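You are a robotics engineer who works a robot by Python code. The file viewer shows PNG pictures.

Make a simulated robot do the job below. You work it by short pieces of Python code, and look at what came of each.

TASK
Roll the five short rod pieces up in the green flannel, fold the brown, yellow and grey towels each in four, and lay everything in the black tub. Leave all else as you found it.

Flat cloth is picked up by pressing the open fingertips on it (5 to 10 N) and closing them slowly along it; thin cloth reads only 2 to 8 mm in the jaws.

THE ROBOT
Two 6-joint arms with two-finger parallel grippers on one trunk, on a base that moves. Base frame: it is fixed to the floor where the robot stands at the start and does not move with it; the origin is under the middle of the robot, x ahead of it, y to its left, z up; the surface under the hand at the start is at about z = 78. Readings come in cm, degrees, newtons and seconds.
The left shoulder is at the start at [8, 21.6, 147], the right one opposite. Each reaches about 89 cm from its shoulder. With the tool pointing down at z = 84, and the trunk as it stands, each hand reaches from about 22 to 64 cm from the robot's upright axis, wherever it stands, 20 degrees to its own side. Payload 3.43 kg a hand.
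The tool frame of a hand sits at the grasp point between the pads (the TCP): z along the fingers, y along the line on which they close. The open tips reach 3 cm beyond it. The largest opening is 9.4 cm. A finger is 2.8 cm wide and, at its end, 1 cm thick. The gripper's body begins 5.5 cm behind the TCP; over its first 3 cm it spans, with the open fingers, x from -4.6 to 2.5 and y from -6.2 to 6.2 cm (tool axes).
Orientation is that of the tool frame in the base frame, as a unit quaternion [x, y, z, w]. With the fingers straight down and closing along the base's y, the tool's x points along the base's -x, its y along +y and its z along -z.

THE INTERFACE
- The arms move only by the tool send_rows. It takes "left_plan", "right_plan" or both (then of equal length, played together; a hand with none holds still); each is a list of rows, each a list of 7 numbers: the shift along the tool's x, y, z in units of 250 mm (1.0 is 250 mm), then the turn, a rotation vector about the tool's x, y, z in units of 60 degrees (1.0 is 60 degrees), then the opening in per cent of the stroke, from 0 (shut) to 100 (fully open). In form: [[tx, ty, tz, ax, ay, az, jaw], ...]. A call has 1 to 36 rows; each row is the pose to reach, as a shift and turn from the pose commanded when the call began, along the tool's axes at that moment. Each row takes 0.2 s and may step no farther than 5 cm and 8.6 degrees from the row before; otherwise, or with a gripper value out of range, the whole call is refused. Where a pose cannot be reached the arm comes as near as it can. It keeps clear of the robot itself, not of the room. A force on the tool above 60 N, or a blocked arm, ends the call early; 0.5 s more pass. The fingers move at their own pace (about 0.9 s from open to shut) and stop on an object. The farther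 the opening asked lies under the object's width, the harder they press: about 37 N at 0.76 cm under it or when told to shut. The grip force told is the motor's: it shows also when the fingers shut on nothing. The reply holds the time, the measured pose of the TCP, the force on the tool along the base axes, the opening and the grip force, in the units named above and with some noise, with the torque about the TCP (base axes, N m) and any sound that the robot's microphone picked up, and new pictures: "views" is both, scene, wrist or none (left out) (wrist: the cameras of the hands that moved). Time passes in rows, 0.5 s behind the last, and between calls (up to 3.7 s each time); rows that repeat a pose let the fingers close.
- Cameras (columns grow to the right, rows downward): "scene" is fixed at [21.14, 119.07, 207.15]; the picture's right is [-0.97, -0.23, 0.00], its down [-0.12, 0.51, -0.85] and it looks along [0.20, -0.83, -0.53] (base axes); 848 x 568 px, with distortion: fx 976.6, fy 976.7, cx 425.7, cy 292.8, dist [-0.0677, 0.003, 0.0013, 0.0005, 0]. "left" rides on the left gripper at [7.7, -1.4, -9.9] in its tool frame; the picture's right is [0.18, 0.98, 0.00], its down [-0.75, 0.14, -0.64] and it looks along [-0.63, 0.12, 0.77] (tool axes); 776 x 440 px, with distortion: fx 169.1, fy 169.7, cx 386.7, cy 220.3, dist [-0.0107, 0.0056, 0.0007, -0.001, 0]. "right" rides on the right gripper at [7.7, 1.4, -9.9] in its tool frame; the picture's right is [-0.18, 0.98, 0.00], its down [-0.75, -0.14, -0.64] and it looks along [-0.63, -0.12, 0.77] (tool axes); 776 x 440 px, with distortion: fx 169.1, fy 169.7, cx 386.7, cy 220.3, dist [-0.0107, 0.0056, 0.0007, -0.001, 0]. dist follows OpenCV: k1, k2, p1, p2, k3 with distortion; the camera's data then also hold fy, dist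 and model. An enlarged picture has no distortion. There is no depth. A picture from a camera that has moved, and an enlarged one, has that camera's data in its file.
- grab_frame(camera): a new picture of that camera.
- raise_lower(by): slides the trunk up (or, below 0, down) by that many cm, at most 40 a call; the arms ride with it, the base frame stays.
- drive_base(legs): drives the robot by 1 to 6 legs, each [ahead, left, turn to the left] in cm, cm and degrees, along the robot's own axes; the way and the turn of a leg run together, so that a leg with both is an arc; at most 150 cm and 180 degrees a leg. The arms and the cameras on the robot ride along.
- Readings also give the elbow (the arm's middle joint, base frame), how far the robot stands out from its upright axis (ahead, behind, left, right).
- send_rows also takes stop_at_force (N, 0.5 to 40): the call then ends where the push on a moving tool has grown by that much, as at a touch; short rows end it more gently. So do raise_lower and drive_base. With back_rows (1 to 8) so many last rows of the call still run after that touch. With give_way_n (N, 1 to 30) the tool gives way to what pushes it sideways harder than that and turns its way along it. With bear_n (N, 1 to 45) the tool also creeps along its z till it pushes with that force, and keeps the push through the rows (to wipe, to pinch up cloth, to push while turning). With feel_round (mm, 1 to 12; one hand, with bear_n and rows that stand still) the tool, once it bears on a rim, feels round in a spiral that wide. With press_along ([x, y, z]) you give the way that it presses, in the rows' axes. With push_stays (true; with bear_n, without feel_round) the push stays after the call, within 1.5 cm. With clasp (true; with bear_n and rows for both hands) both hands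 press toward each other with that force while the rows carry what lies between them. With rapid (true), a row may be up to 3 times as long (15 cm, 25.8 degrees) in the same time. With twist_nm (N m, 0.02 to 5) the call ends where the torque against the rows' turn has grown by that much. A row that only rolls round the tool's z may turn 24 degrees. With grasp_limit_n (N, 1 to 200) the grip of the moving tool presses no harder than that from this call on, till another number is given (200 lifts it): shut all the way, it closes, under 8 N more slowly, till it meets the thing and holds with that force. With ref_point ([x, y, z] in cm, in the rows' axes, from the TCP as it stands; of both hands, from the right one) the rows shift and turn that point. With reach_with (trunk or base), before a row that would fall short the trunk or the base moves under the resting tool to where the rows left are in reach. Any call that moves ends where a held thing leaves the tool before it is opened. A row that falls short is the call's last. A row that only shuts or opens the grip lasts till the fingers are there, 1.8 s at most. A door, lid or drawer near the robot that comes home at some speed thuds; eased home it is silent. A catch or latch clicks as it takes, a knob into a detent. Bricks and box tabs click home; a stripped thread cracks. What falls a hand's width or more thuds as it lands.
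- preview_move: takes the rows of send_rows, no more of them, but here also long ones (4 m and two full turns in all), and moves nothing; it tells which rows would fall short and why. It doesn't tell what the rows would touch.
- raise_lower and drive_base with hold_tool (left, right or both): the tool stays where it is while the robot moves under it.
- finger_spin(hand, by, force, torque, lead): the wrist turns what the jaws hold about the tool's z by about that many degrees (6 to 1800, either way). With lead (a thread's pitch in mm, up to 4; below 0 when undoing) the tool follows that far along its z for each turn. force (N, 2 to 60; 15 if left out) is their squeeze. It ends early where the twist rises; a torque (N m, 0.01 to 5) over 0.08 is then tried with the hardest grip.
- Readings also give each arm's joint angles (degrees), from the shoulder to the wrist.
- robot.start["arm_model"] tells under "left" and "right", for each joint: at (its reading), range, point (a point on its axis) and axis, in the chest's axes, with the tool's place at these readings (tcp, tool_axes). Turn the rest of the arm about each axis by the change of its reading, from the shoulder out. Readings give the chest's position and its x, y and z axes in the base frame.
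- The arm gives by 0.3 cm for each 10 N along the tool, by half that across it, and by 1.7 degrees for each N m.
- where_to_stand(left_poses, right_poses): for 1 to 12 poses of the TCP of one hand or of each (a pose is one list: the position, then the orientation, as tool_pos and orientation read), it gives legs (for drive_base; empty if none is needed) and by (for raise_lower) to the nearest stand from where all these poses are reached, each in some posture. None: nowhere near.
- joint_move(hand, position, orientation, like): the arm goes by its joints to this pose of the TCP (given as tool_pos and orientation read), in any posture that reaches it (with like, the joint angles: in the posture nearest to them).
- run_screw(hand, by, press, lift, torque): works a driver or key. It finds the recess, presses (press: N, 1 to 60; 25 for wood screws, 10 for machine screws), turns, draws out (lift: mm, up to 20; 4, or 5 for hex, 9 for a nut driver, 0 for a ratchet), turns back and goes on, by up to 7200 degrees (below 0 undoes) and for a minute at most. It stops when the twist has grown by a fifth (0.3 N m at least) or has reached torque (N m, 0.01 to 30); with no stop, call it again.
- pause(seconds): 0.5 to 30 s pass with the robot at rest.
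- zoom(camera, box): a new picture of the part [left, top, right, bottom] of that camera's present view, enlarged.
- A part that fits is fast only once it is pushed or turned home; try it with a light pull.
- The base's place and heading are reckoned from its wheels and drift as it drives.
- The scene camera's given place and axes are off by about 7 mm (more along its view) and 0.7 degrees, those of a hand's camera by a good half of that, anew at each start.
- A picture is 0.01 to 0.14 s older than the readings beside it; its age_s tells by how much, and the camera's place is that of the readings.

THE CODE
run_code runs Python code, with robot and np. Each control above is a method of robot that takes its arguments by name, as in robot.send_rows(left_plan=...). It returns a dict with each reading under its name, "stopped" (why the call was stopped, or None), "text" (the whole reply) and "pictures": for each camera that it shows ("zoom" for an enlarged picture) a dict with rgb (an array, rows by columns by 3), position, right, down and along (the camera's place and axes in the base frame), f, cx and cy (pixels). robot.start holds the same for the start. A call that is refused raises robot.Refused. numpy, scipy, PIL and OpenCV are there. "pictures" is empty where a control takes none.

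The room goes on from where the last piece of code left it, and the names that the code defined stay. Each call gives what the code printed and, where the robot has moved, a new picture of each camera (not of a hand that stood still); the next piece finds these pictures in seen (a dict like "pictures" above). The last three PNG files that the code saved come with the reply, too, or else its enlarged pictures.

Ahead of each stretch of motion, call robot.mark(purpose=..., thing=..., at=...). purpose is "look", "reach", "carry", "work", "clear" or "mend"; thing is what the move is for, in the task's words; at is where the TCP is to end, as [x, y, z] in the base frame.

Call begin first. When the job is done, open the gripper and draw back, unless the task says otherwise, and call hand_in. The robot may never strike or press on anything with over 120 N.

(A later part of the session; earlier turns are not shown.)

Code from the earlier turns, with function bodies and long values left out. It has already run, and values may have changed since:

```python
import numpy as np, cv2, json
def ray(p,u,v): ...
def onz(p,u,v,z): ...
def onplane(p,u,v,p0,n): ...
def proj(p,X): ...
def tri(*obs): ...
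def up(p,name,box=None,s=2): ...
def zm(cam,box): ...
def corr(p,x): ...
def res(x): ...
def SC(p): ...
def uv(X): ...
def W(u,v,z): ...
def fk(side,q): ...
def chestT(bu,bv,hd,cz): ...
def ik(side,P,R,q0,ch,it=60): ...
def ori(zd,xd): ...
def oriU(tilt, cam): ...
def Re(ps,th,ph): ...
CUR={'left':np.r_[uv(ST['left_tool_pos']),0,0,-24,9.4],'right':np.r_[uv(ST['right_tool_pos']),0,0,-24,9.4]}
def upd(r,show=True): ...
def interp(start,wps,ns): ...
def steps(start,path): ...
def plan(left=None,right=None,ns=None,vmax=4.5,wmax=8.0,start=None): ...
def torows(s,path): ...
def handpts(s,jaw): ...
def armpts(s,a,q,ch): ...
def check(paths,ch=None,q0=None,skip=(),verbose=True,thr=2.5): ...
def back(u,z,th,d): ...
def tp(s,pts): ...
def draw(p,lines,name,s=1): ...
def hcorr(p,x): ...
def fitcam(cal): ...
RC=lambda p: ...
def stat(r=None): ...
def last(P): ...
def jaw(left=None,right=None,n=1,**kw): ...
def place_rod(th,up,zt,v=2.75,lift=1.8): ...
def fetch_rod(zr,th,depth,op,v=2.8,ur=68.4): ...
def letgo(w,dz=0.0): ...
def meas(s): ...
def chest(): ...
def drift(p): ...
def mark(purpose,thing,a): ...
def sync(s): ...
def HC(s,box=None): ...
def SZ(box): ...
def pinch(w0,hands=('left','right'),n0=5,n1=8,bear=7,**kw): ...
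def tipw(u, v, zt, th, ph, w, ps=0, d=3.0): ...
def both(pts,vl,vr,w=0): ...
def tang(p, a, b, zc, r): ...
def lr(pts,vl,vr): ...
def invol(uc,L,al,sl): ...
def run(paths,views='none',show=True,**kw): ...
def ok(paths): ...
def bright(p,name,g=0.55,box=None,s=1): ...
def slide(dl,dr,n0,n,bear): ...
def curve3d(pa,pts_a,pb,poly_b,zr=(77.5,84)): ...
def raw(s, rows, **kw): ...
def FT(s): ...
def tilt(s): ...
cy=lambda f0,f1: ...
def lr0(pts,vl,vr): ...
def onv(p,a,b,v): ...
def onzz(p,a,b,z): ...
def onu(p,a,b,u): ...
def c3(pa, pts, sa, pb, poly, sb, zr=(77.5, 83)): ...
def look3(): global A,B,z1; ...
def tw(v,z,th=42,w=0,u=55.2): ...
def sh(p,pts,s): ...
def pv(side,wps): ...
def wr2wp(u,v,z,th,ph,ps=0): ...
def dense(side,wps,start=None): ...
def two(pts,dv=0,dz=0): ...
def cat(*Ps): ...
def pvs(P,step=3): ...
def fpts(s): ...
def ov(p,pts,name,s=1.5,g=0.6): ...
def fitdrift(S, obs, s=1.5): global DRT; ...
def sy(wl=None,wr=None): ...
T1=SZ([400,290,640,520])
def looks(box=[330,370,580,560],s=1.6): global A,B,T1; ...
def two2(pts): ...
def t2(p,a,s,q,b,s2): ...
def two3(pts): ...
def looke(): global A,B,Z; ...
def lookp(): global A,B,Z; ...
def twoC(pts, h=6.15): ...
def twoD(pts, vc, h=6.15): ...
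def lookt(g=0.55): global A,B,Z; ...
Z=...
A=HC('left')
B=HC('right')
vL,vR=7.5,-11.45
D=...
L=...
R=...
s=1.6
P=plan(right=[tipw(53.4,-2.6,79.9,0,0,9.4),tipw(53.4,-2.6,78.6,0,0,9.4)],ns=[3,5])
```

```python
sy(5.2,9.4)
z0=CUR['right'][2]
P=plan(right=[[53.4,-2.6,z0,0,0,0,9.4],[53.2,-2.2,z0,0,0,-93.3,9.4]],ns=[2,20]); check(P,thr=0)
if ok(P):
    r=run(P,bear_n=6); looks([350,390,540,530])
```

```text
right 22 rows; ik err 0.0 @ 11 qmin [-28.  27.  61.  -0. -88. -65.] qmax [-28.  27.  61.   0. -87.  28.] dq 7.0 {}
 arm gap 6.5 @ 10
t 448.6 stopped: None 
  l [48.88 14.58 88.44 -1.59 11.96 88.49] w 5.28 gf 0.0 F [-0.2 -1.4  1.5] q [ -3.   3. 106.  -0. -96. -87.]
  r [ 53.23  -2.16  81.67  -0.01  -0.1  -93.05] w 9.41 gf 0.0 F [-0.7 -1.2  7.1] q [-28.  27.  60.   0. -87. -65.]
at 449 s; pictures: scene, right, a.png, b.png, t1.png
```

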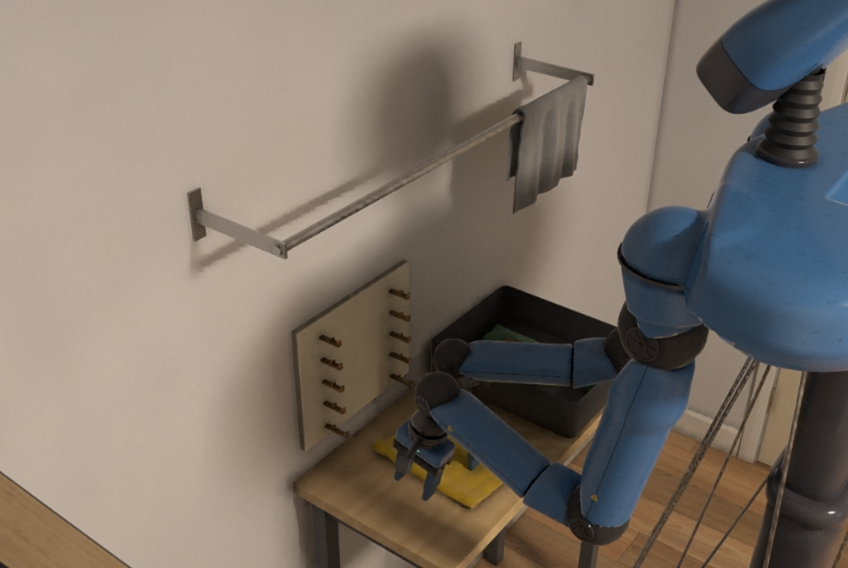

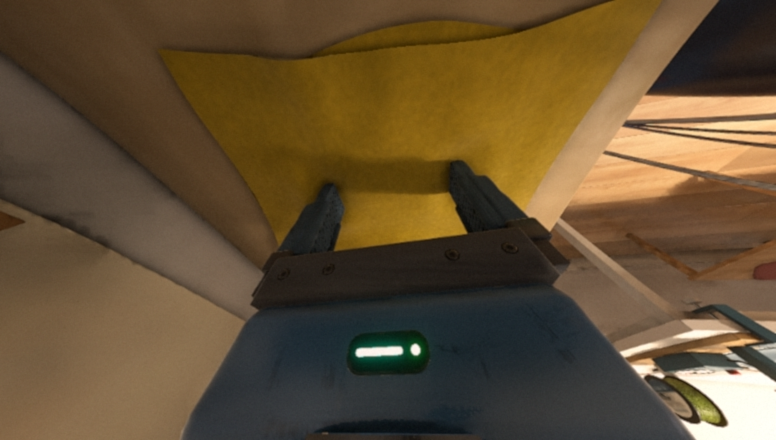

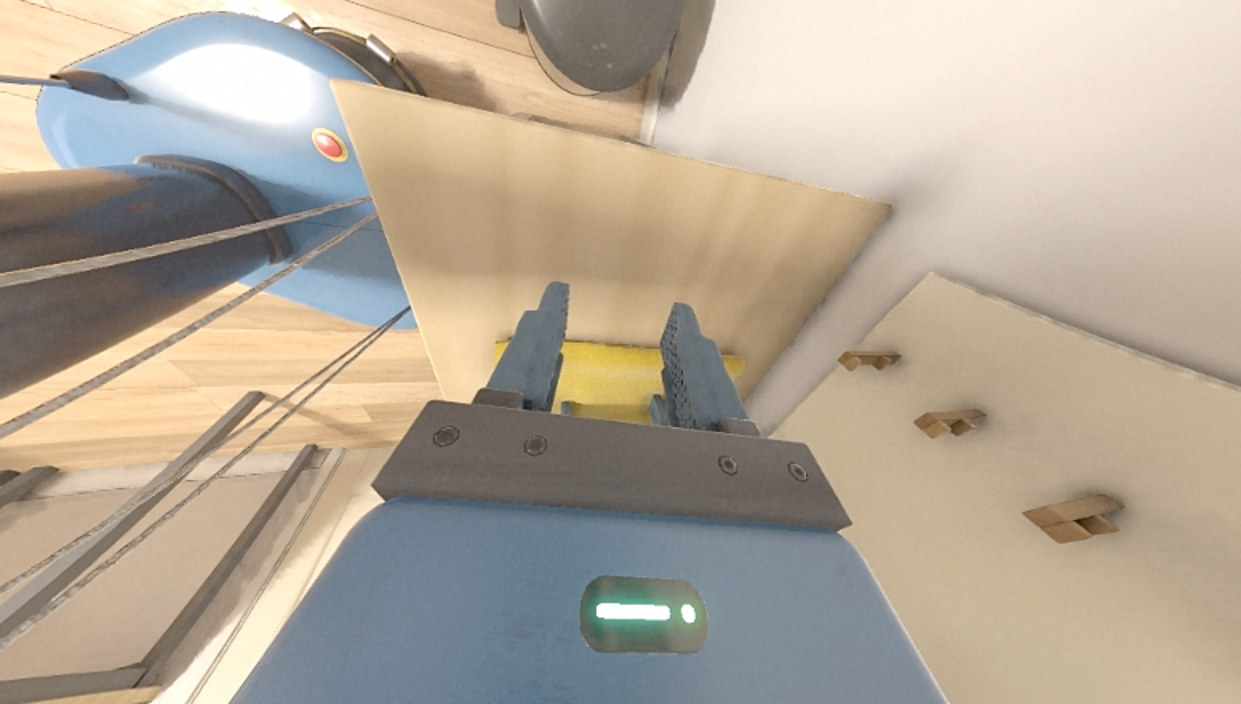

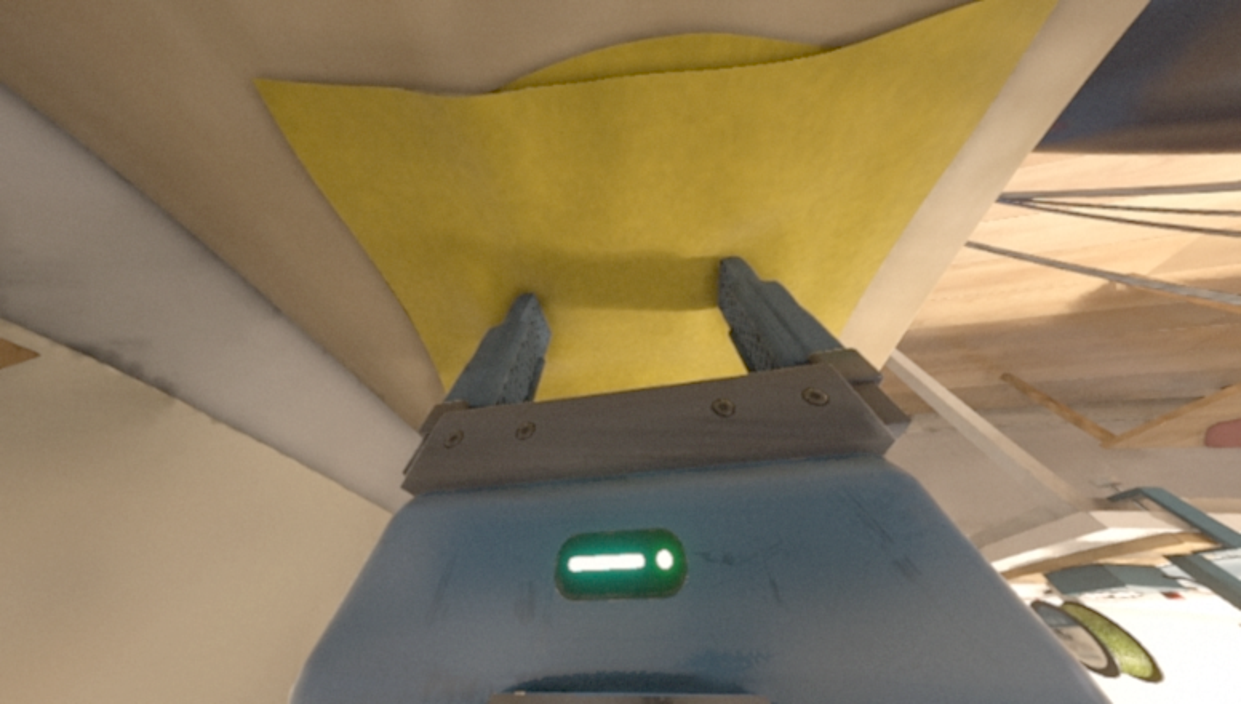

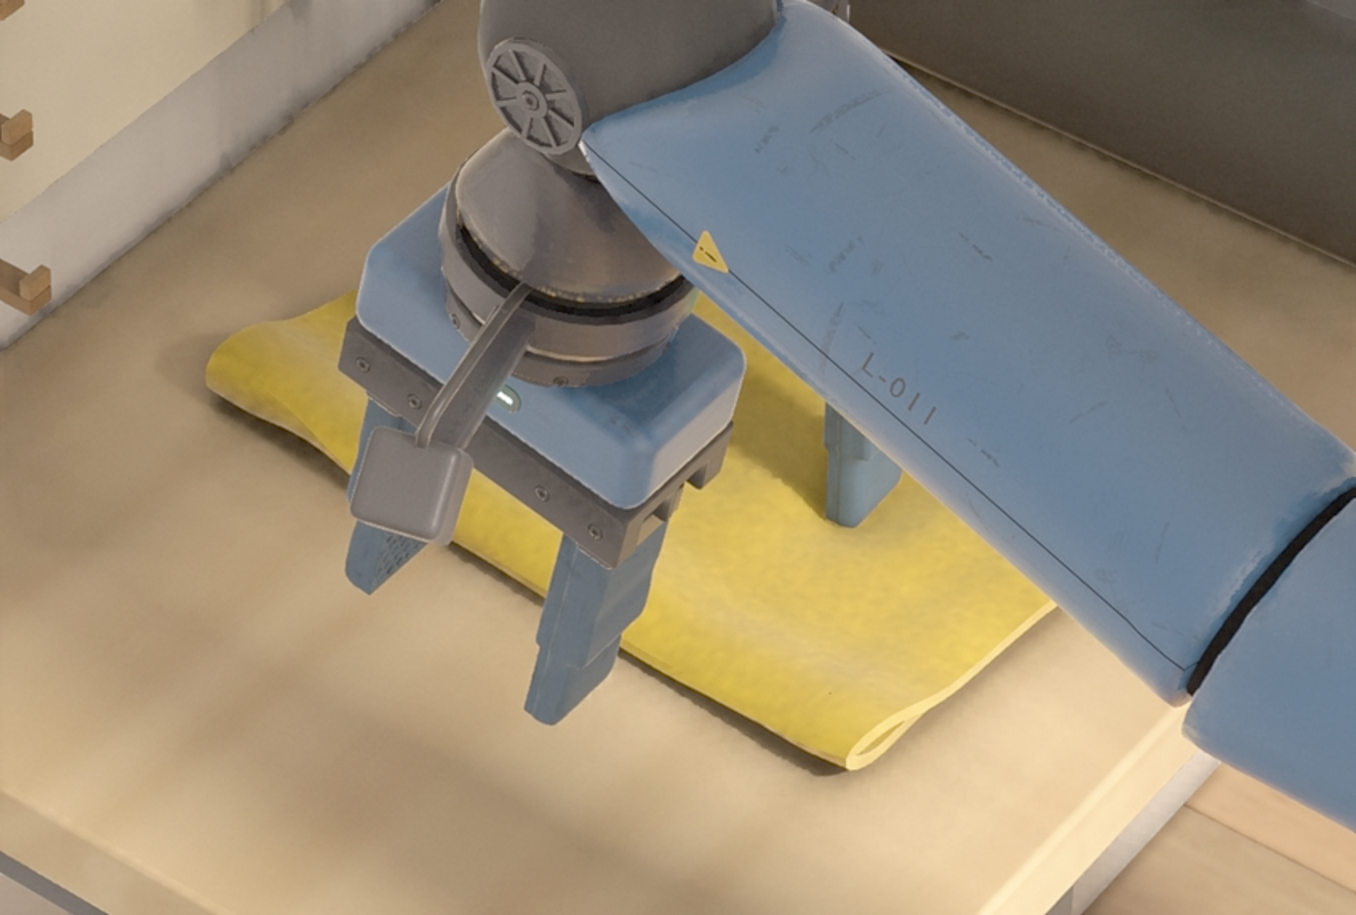

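```python
s=1.6
print('fold far',onzz(T1,206/s,375/s,79.3).round(2),onzz(A,744/s,362/s,79.3).round(2),'fold near',onzz(T1,848/s,760/s,79.2).round(2),onzz(A,497/s,346/s,79.2).round(2))
print('far edge',[onzz(B,x/s,y/s,78.9).round(2) for x,y in [(254,80),(300,152),(380,268),(440,385)]])
print('near edge',[onzz(B,x/s,y/s,78.9).round(2) for x,y in [(1057,2),(990,100),(910,220),(842,335)]])
print('hem top',[onzz(B,x/s,y/s,78.9).round(2) for x,y in [(480,93),(640,76),(830,50)]],'bot',onzz(B,680/s,34/s,78.5).round(2))
print('fold mid',onzz(A,610/s,345/s,79.2).round(2),onzz(T1,500/s,560/s,79.2).round(2))
```

```text
fold far [66.58  5.68 79.3 ] [67.07  5.02 79.3 ] fold near [41.91  7.09 79.2 ] [41.84  6.83 79.2 ]
far edge [array([ 64.59, -11.74,  78.9 ]), array([64.84, -9.94, 78.9 ]), array([65.05, -5.48, 78.9 ]), array([66.71,  2.53, 78.9 ])]
near edge [array([40.14, -9.97, 78.9 ]), array([40.31, -8.08, 78.9 ]), array([40.79, -4.39, 78.9 ]), array([41.26,  1.82, 78.9 ])]
hem top [array([ 57.51, -10.61,  78.9 ]), array([ 52.13, -10.31,  78.9 ]), array([ 46.14, -10.08,  78.9 ])] bot [ 50.77 -11.11  78.5 ]
fold mid [51.37  7.1  79.2 ] [54.65  6.6  79.2 ]
at 449 s; pictures: none, as the robot has not moved
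```

```python
sy(5.2,9.4)
CUR['right'][3:6]=[0,0,-93.05]
L=[tipw(50,14,85.3,11,90,5.2),tipw(52.8,8.5,83,4,90,5.2,-3),tipw(54.05,4.3,81.0,0,90,5.2,-6),tipw(54.05,4.3,79.0,0,90,5.2,-6)]
R=[tipw(53.2,-2.4,80.8,0,-93,9.4),tipw(52.8,-6.8,81.5,0,-91,6.2,-4),tipw(52.65,-8.0,80.6,0,-90,5.2,-6),tipw(52.65,-8.0,78.95,0,-90,5.2,-6)]
P=plan(left=L,right=R,ns=[3,3,3,4]); check(P,thr=0.5)
if ok(P):
    mark('reach','yellow towel',P['left'][-1])
    r=run(P); lookp()
```

```text
left 13 rows; ik err 0.01 @ 10 qmin [-15.   3.  72.  -1. -98. -87.] qmax [ -3.  20. 105.   0. -92. -81.] dq 6.0 {}
right 13 rows; ik err 0.01 @ 2 qmin [-28.  21.  61.   0. -95. -65.] qmax [-23.  27.  74.   0. -88. -62.] dq 3.0 {}
 arm gap 3.2 @ 12
t 451.7 stopped: None 
  l [54.1   4.3  82.02 -6.   -0.06 90.12] w 4.89 gf 0.3 F [-0.1 -0.3  2.1] q [-15.  20.  72.   0. -92. -81.]
  r [ 52.68  -8.01  81.83  -6.02   0.2  -90.51] w 5.15 gf 0.0 F [-1.1  0.1  1.9] q [-23.  21.  70.  -0. -91. -62.]
at 452 s; pictures: scene, right, left, a.png, b.png, z.png
```

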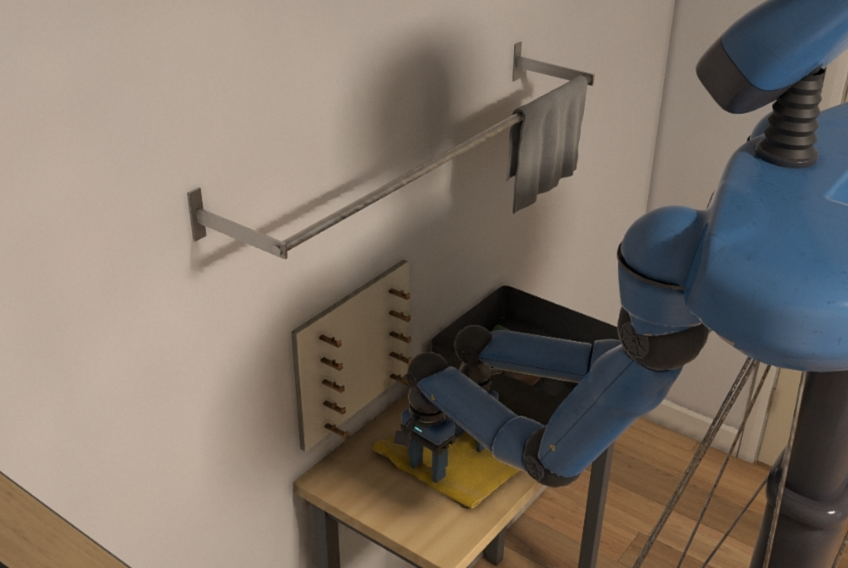

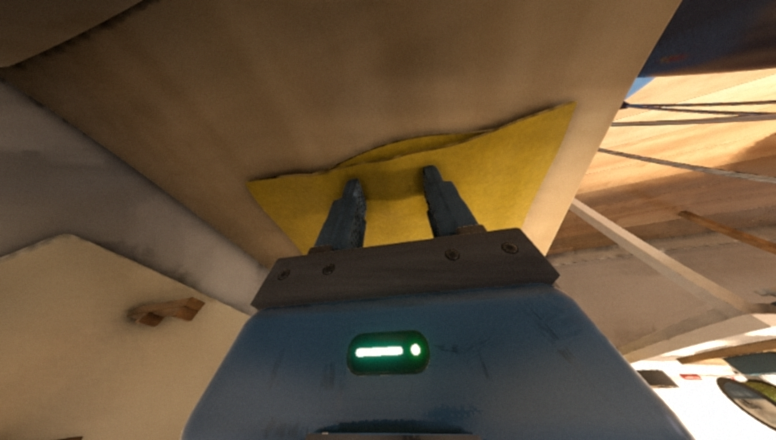

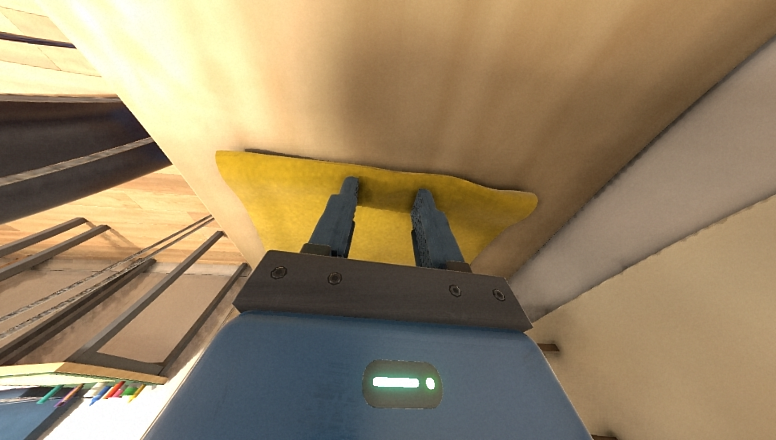

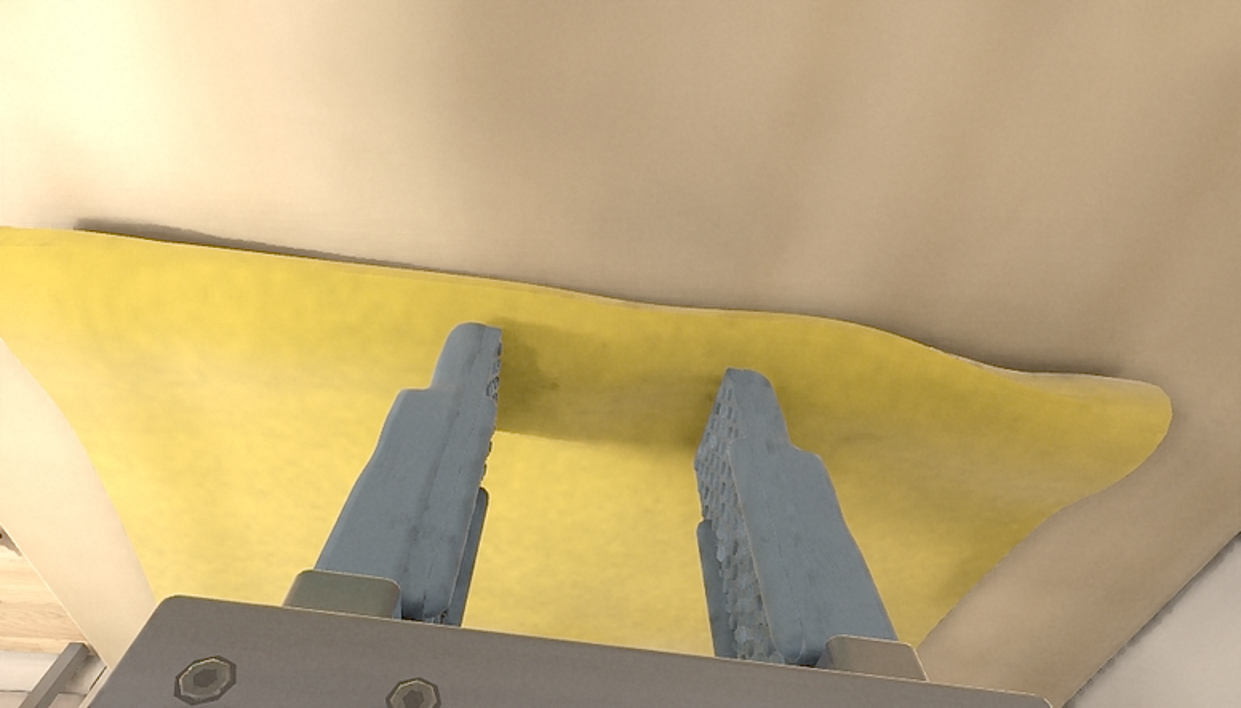

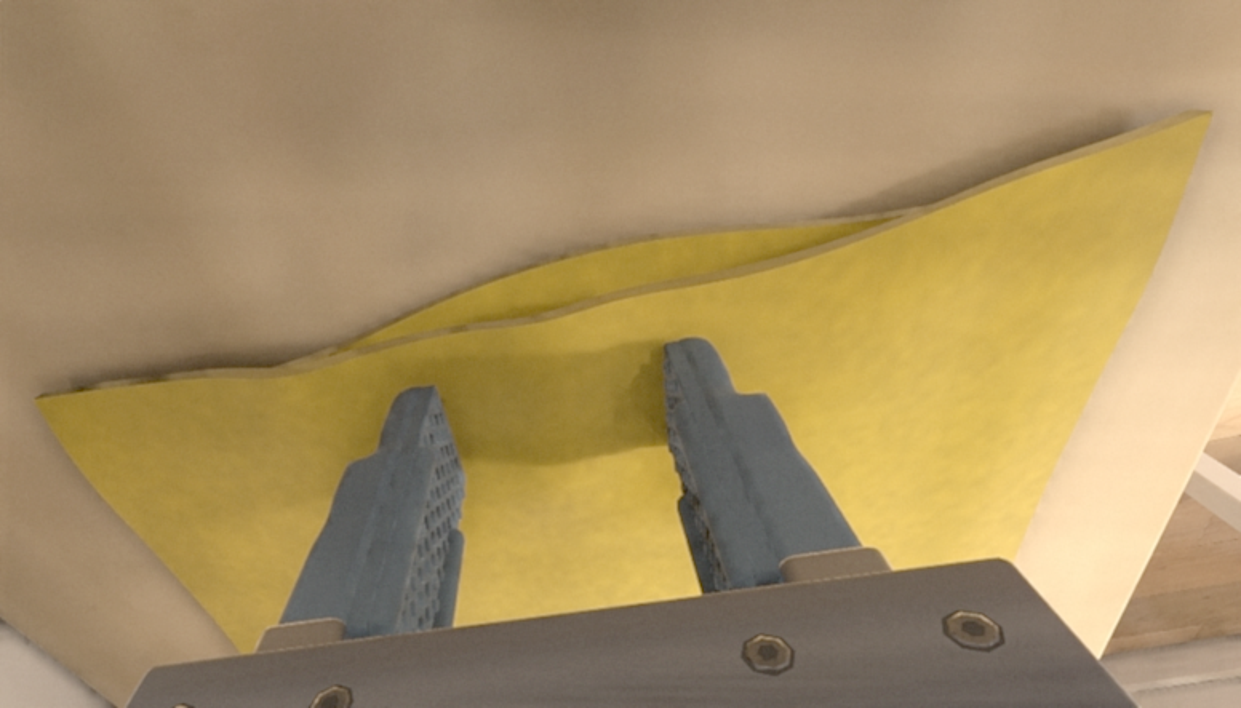

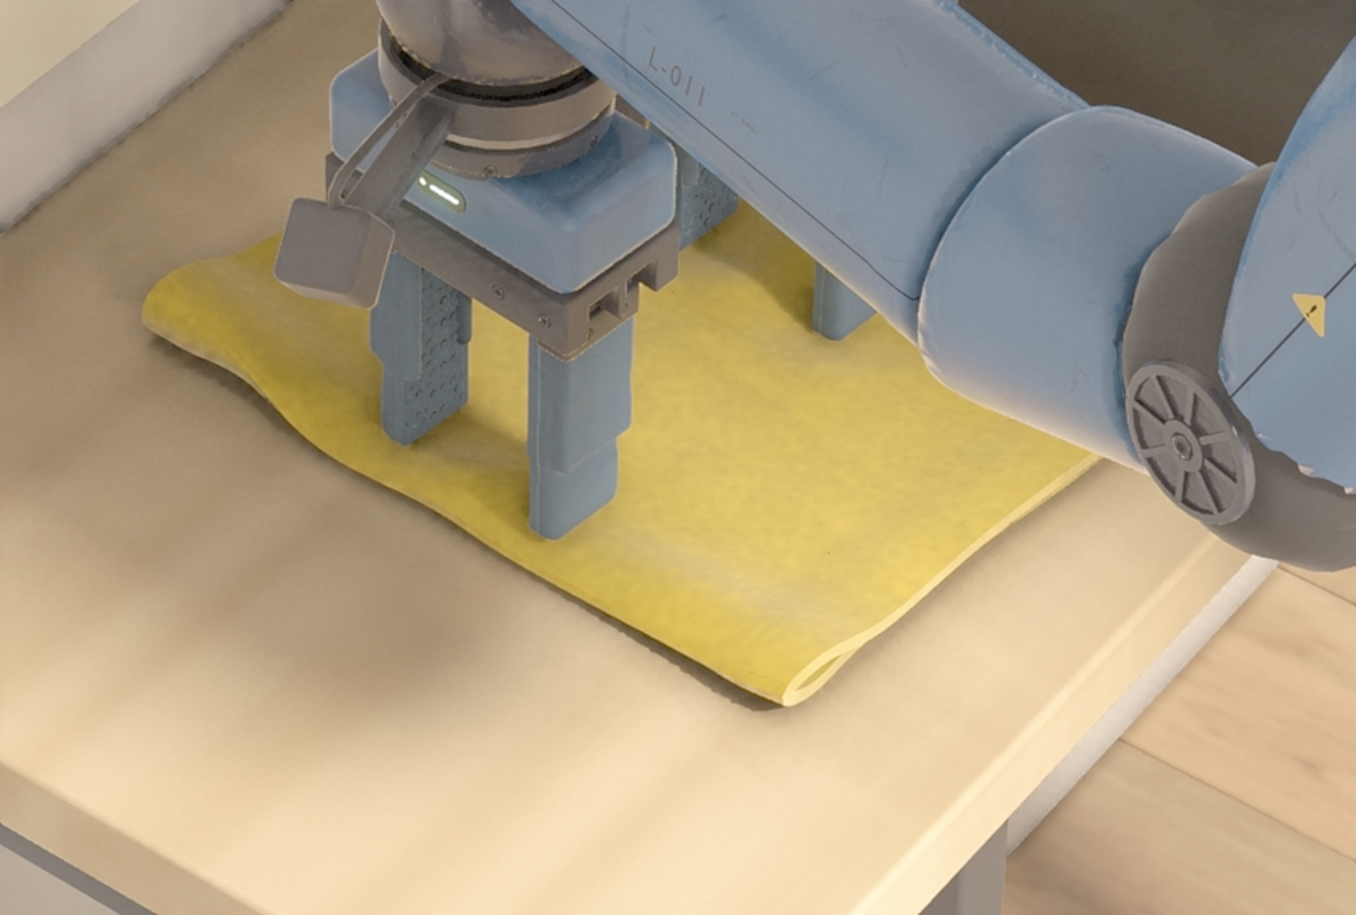

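```python
s=1.6
print('R far',onzz(B,38/s,398/s,78.9).round(2),'R near',onzz(B,1212/s,113/s,78.9).round(2),'L far',onzz(A,1171/s,400/s,79.5).round(2),onzz(Z,143/s,310/s,79.4).round(2),'L near',onzz(Z,787/s,697/s,79.2).round(2))
mark('work','yellow towel',CUR['left'])
r=pinch(5.2,('left','right'),4,10,8)
lookp()
```

```text
R far [ 64.47 -11.82  78.9 ] R near [ 40.28 -10.54  78.9 ] L far [66.8   5.57 79.5 ] [66.45  5.75 79.4 ] L near [41.76  7.1  79.2 ]
t 457.1 stopped: None 
  l [54.13  4.25 81.72 -5.95  0.27 90.33] w 0.86 gf 36.8 F [ 0.6 -2.7  8.1] q [-15.  20.  71.  -0. -91. -81.]
  r [ 52.73  -7.94  81.87  -5.93   0.62 -90.42] w 0.99 gf 36.7 F [0.5 1.  8.8] q [-23.  21.  70.  -0. -90. -62.]
at 457 s; pictures: scene, right, left, a.png, b.png, z.png
```

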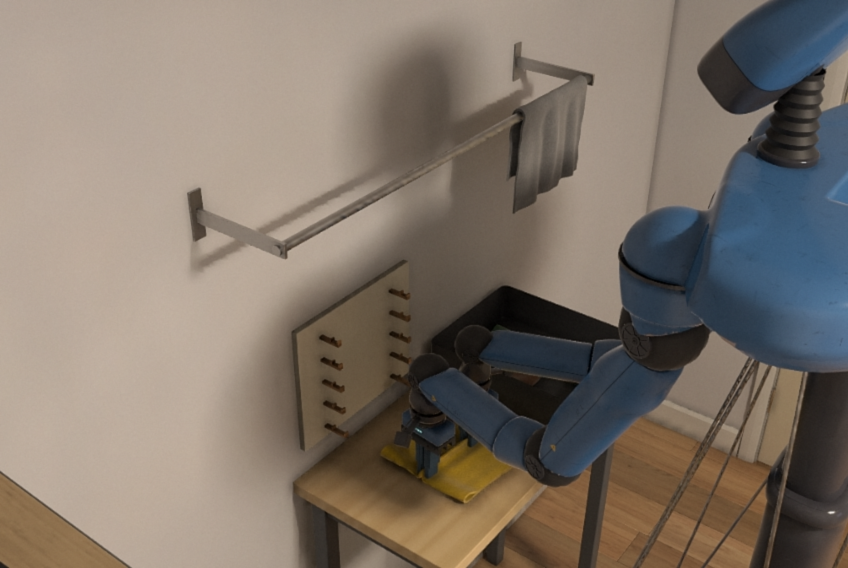

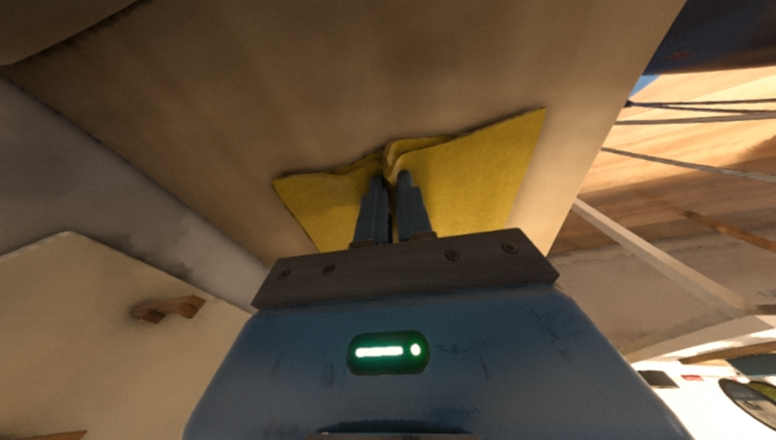

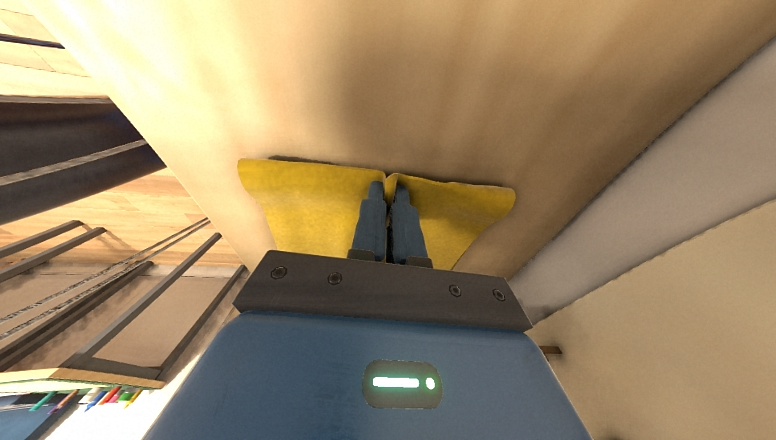

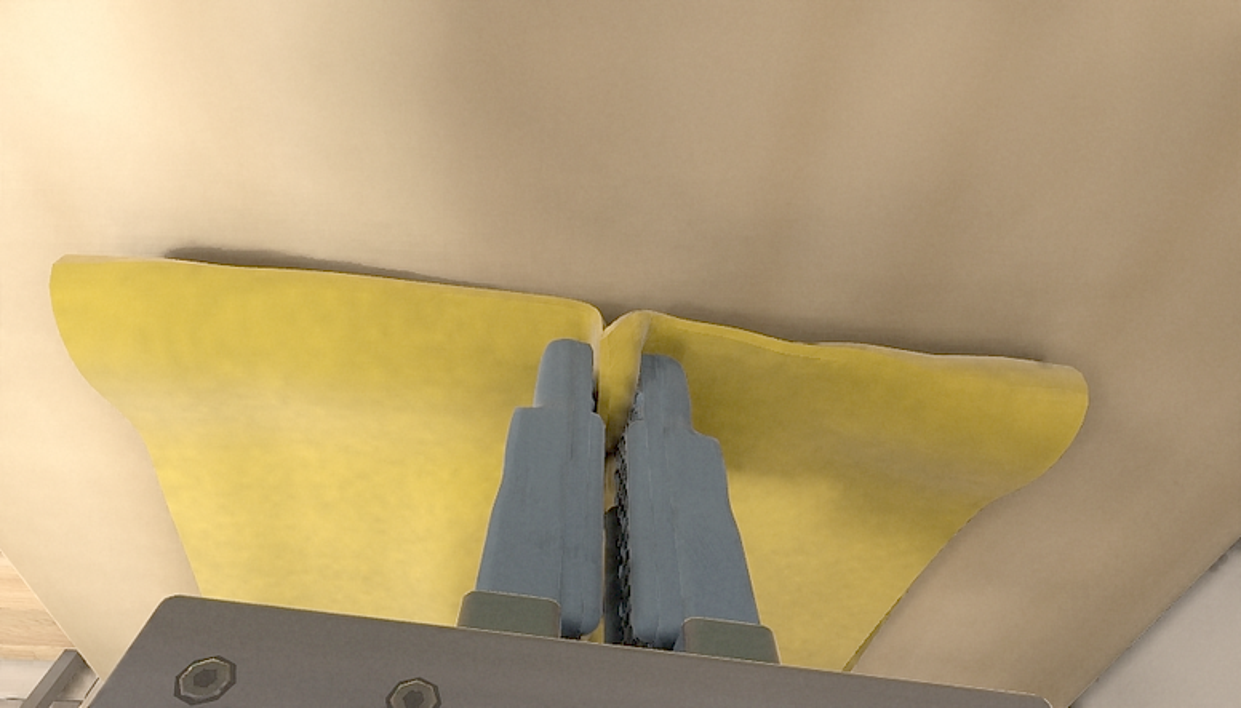

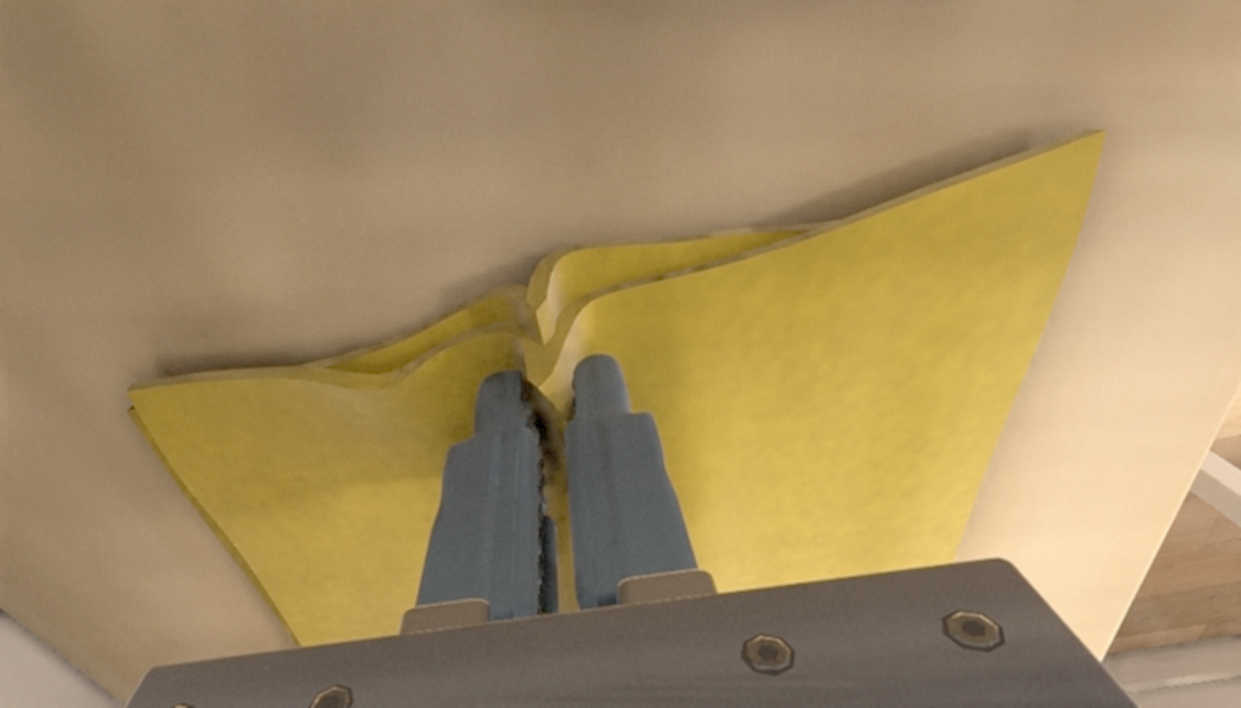

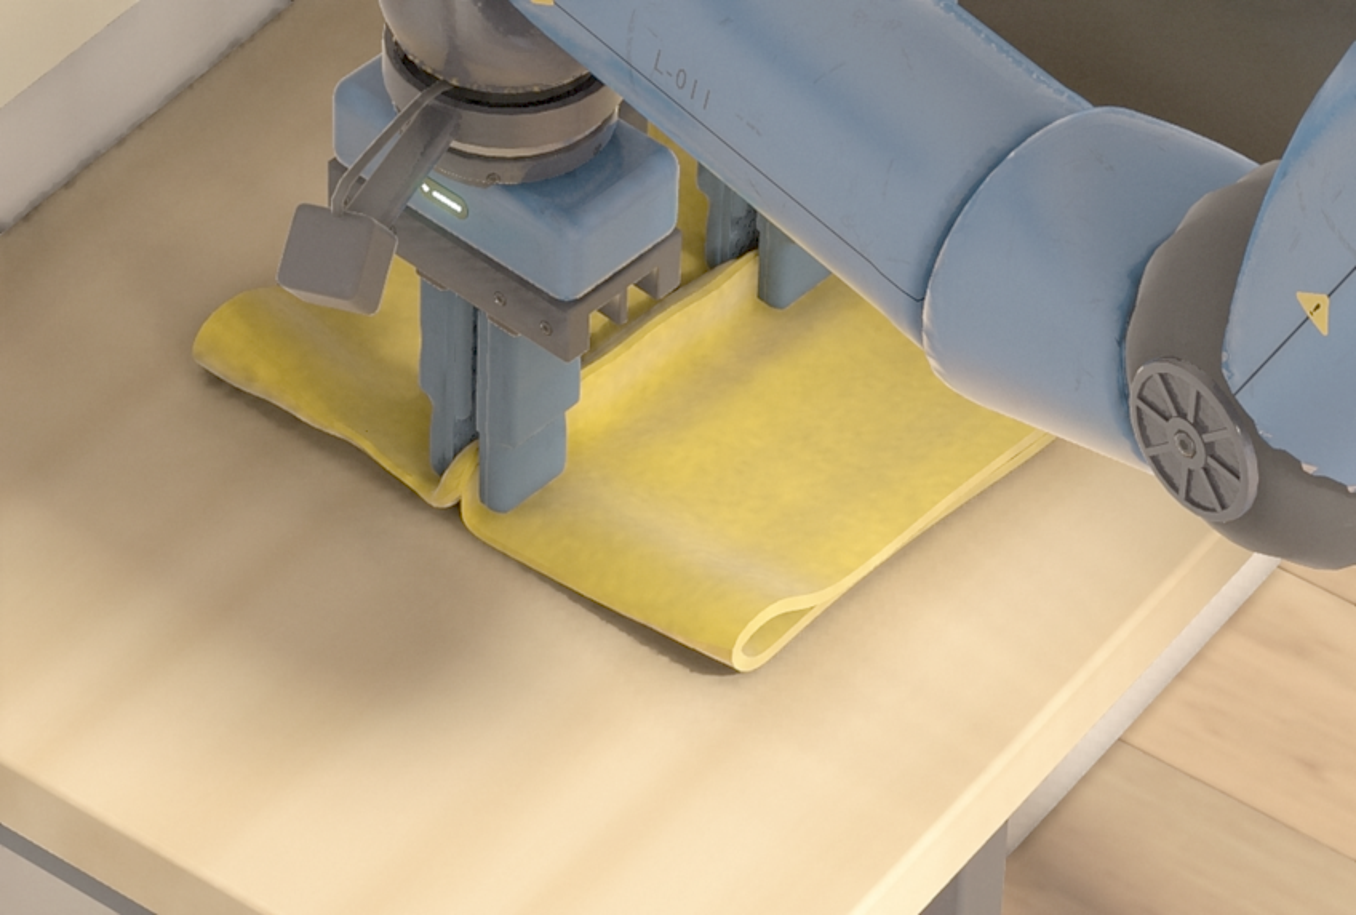

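```python
sy(0,0)
vc=-31.5
D=twoC([(53.4,-2.0,91,9,0),(53,-3.5,98.5,22,0),(52.5,-11,101.3,28,0),(52.5,-24,101.3,28,0),(53.5,vc,100.3,27,0)])
D['left'].insert(0,tipw(54.1,4.25,83.5,1,90,0,-6)); D['right'].insert(0,tipw(52.7,-7.95,83.5,1,-90,0,-6))
D['left'][1]=tipw(53.8,4.1,91,9,90,0,-4); D['right'][1]=tipw(52.9,-8.15,91,9,-90,0,-4)
P=plan(**D,ns=[4,3,3,4,4,5])
Q=check(P,thr=3)
st={s:P[s][-1] for s in P}
D2=twoD([(55.3,93.3,94.3,25,0),(53,90.3,91.2,22,0),(49.8,87.3,88.2,17,0),(46.5,84.3,85.3,12,0),(44.1,82.1,83.2,8,0),(43.1,81.1,82.3,5,0),(41.1,81.3,82.5,3,2.6)],vc)
P2=plan(**D2,ns=[5,3,3,3,3,3,4],start=st); check(P2,q0={s:Q[s][-1] for s in Q},thr=3)
PP={s:np.vstack([P[s],P2[s]]) for s in P}
if ok(PP) and ok(P):
    mark('carry','yellow towel',P['left'][-1])
    r=run(P); lookt()
```

```text
left 23 rows; ik err 0.01 @ 22 qmin [ -50.   13.   72.  -21. -107.  -81.] qmax [-15.  36. 118.  -0. -92. -45.] dq 7.0 {'table': (1.2, 0, 31)}
right 23 rows; ik err 0.0 @ 22 qmin [ -25.    7.   70.  -10. -107. -104.] qmax [ 18.  21. 127.   8. -91. -61.] dq 7.0 {'table': (1.3, 0, 1)}
 arm gap 3.1 @ 0
left 24 rows; ik err 0.01 @ 16 qmin [-53.  29.  58. -20. -96. -45.] qmax [-48.  36.  78.  -2. -85. -37.] dq 3.0 {'tubL': (2.0, 18, 54), 'tubN': (0.3, 23, 34)}
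right 24 rows; ik err 0.01 @ 16 qmin [  17.   -2.  104.    1. -104. -109.] qmax [  19.   11.  120.    8.  -95. -104.] dq 3.0 {'tubN': (0.3, 23, 4)}
 arm gap 3.1 @ 0
t 462.2 stopped: None 
  l [ 52.37 -25.27 102.74  -0.21  26.57  89.39] w 0.78 gf 35.0 F [-1.  -2.3  1.7] q [-50.  36.  79. -20. -97. -45.]
  r [ 52.18 -37.67 102.55  -0.47  26.5  -90.71] w 0.81 gf 29.6 F [-0.2  0.9  1.4] q [  18.   10.  120.    8. -105. -104.]
at 462 s; pictures: scene, right, left, a.png, b.png, z.png
```

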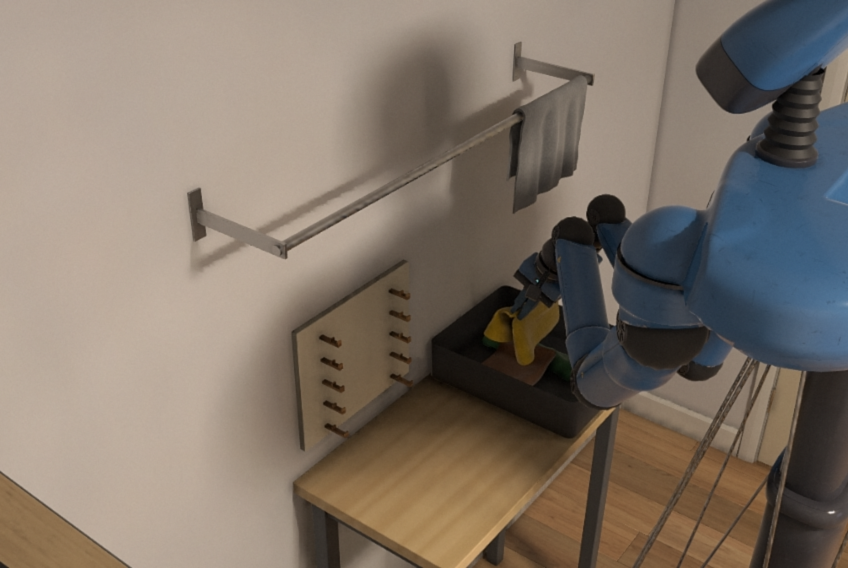

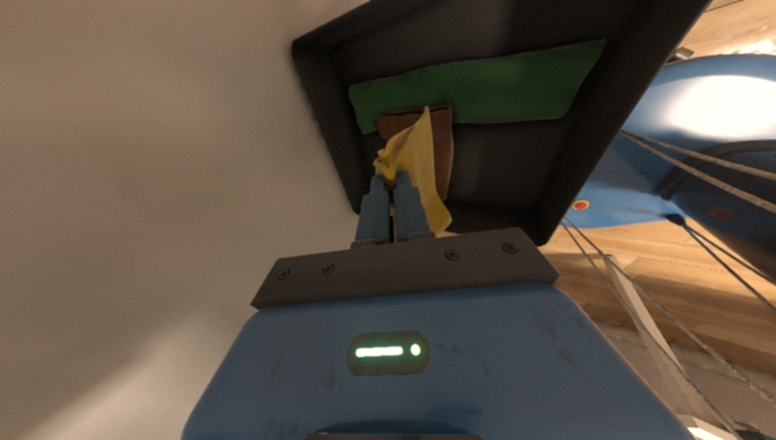

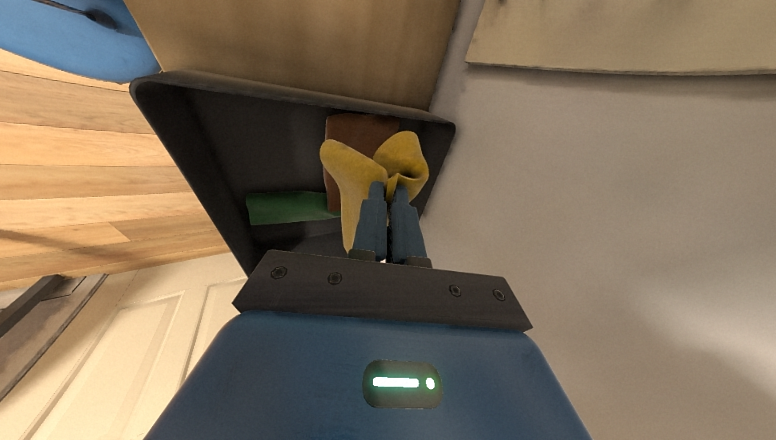

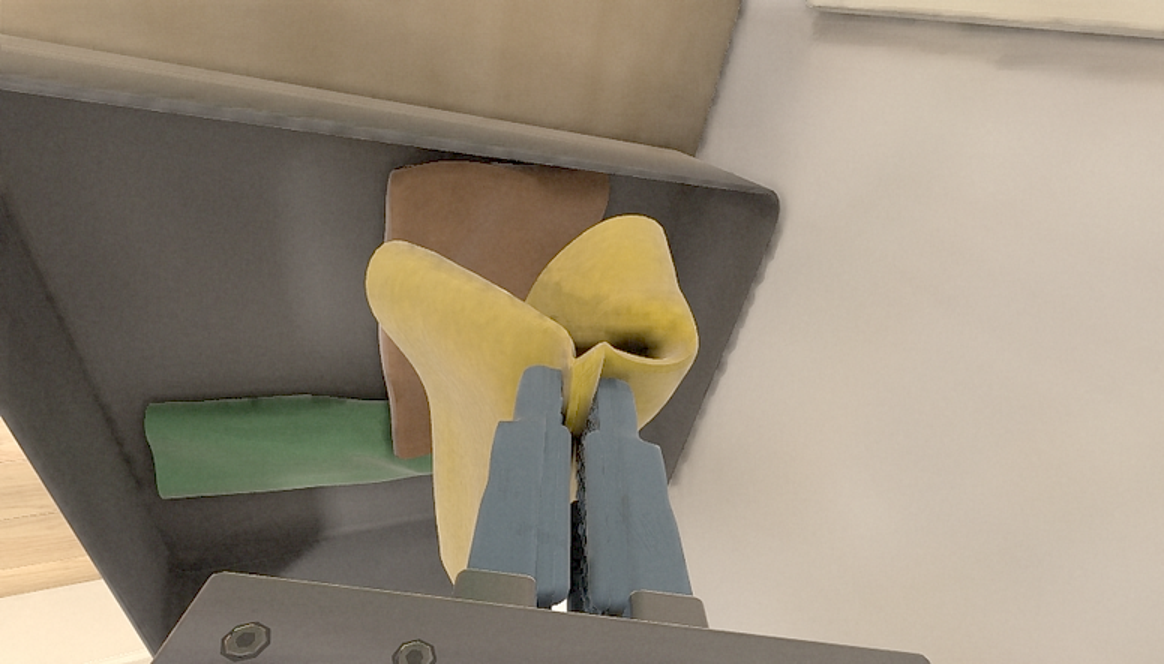

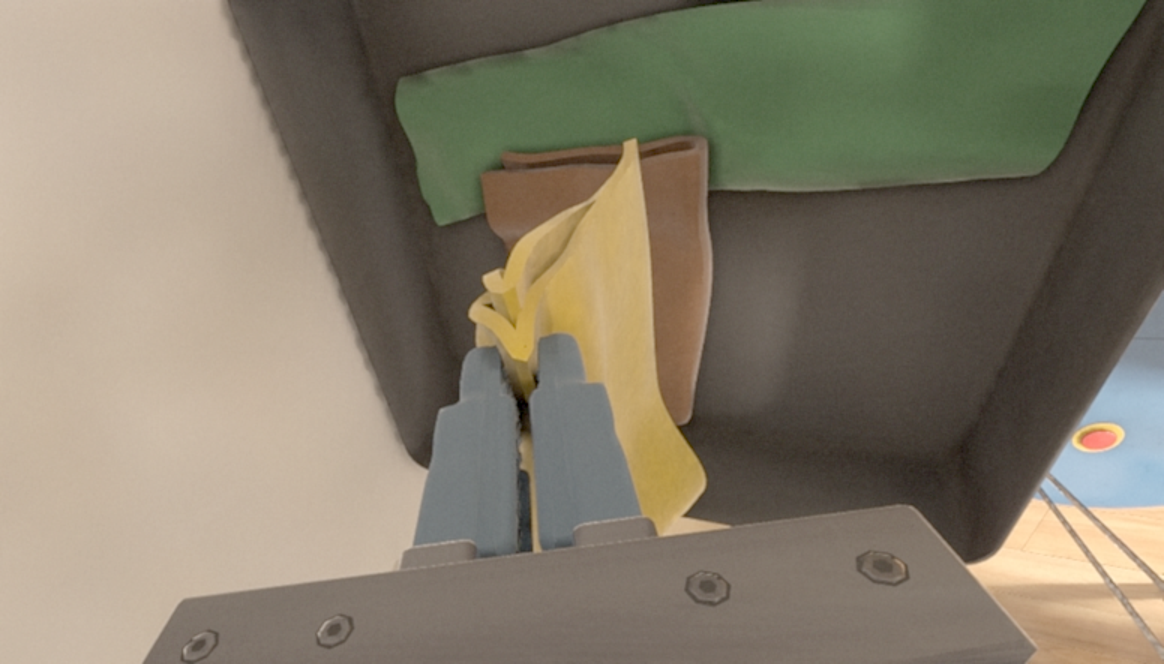

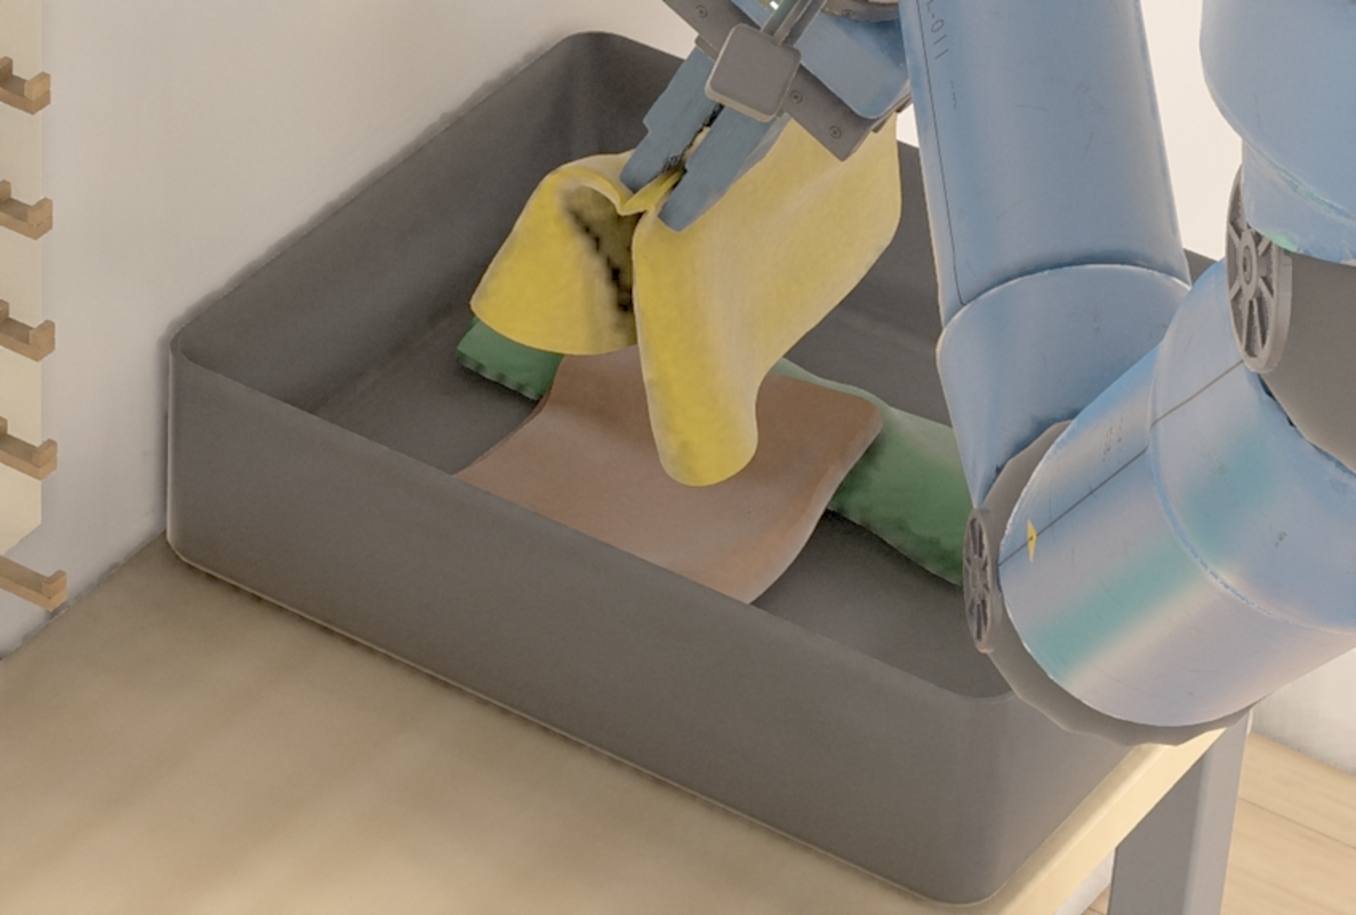

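```python
print('nearL',t2(Z,(697,485),1.6,A,(392,243),1.5))
print('farL',t2(Z,(520,343),1.6,A,(630,216),1.5),t2(Z,(472,305),1.6,A,(660,228),1.5))
print('nearR',t2(Z,(895,232),1.6,B,(632,140),1.5))
A2=HC('left',[330,110,450,220]); bright(A2,'/tmp/a.png',s=1.4,g=0.6)
B2=HC('right',[340,90,460,200]); bright(B2,'/tmp/b.png',s=1.4,g=0.55)
Z2=SZ([475,280,575,375]); bright(Z2,'/tmp/z.png',g=0.55,s=1.4)
```

```text
nearL (array([ 51.  , -24.28,  89.11]), [0.08, 0.08])
farL (array([ 57.34, -21.22,  94.64]), [0.42, 0.42]) (array([ 59.16, -21.49,  94.91]), [0.1, 0.1])
nearR (array([ 53.34, -41.67,  89.98]), [0.1, 0.1])
at 462 s; pictures: a.png, b.png, z.png
```

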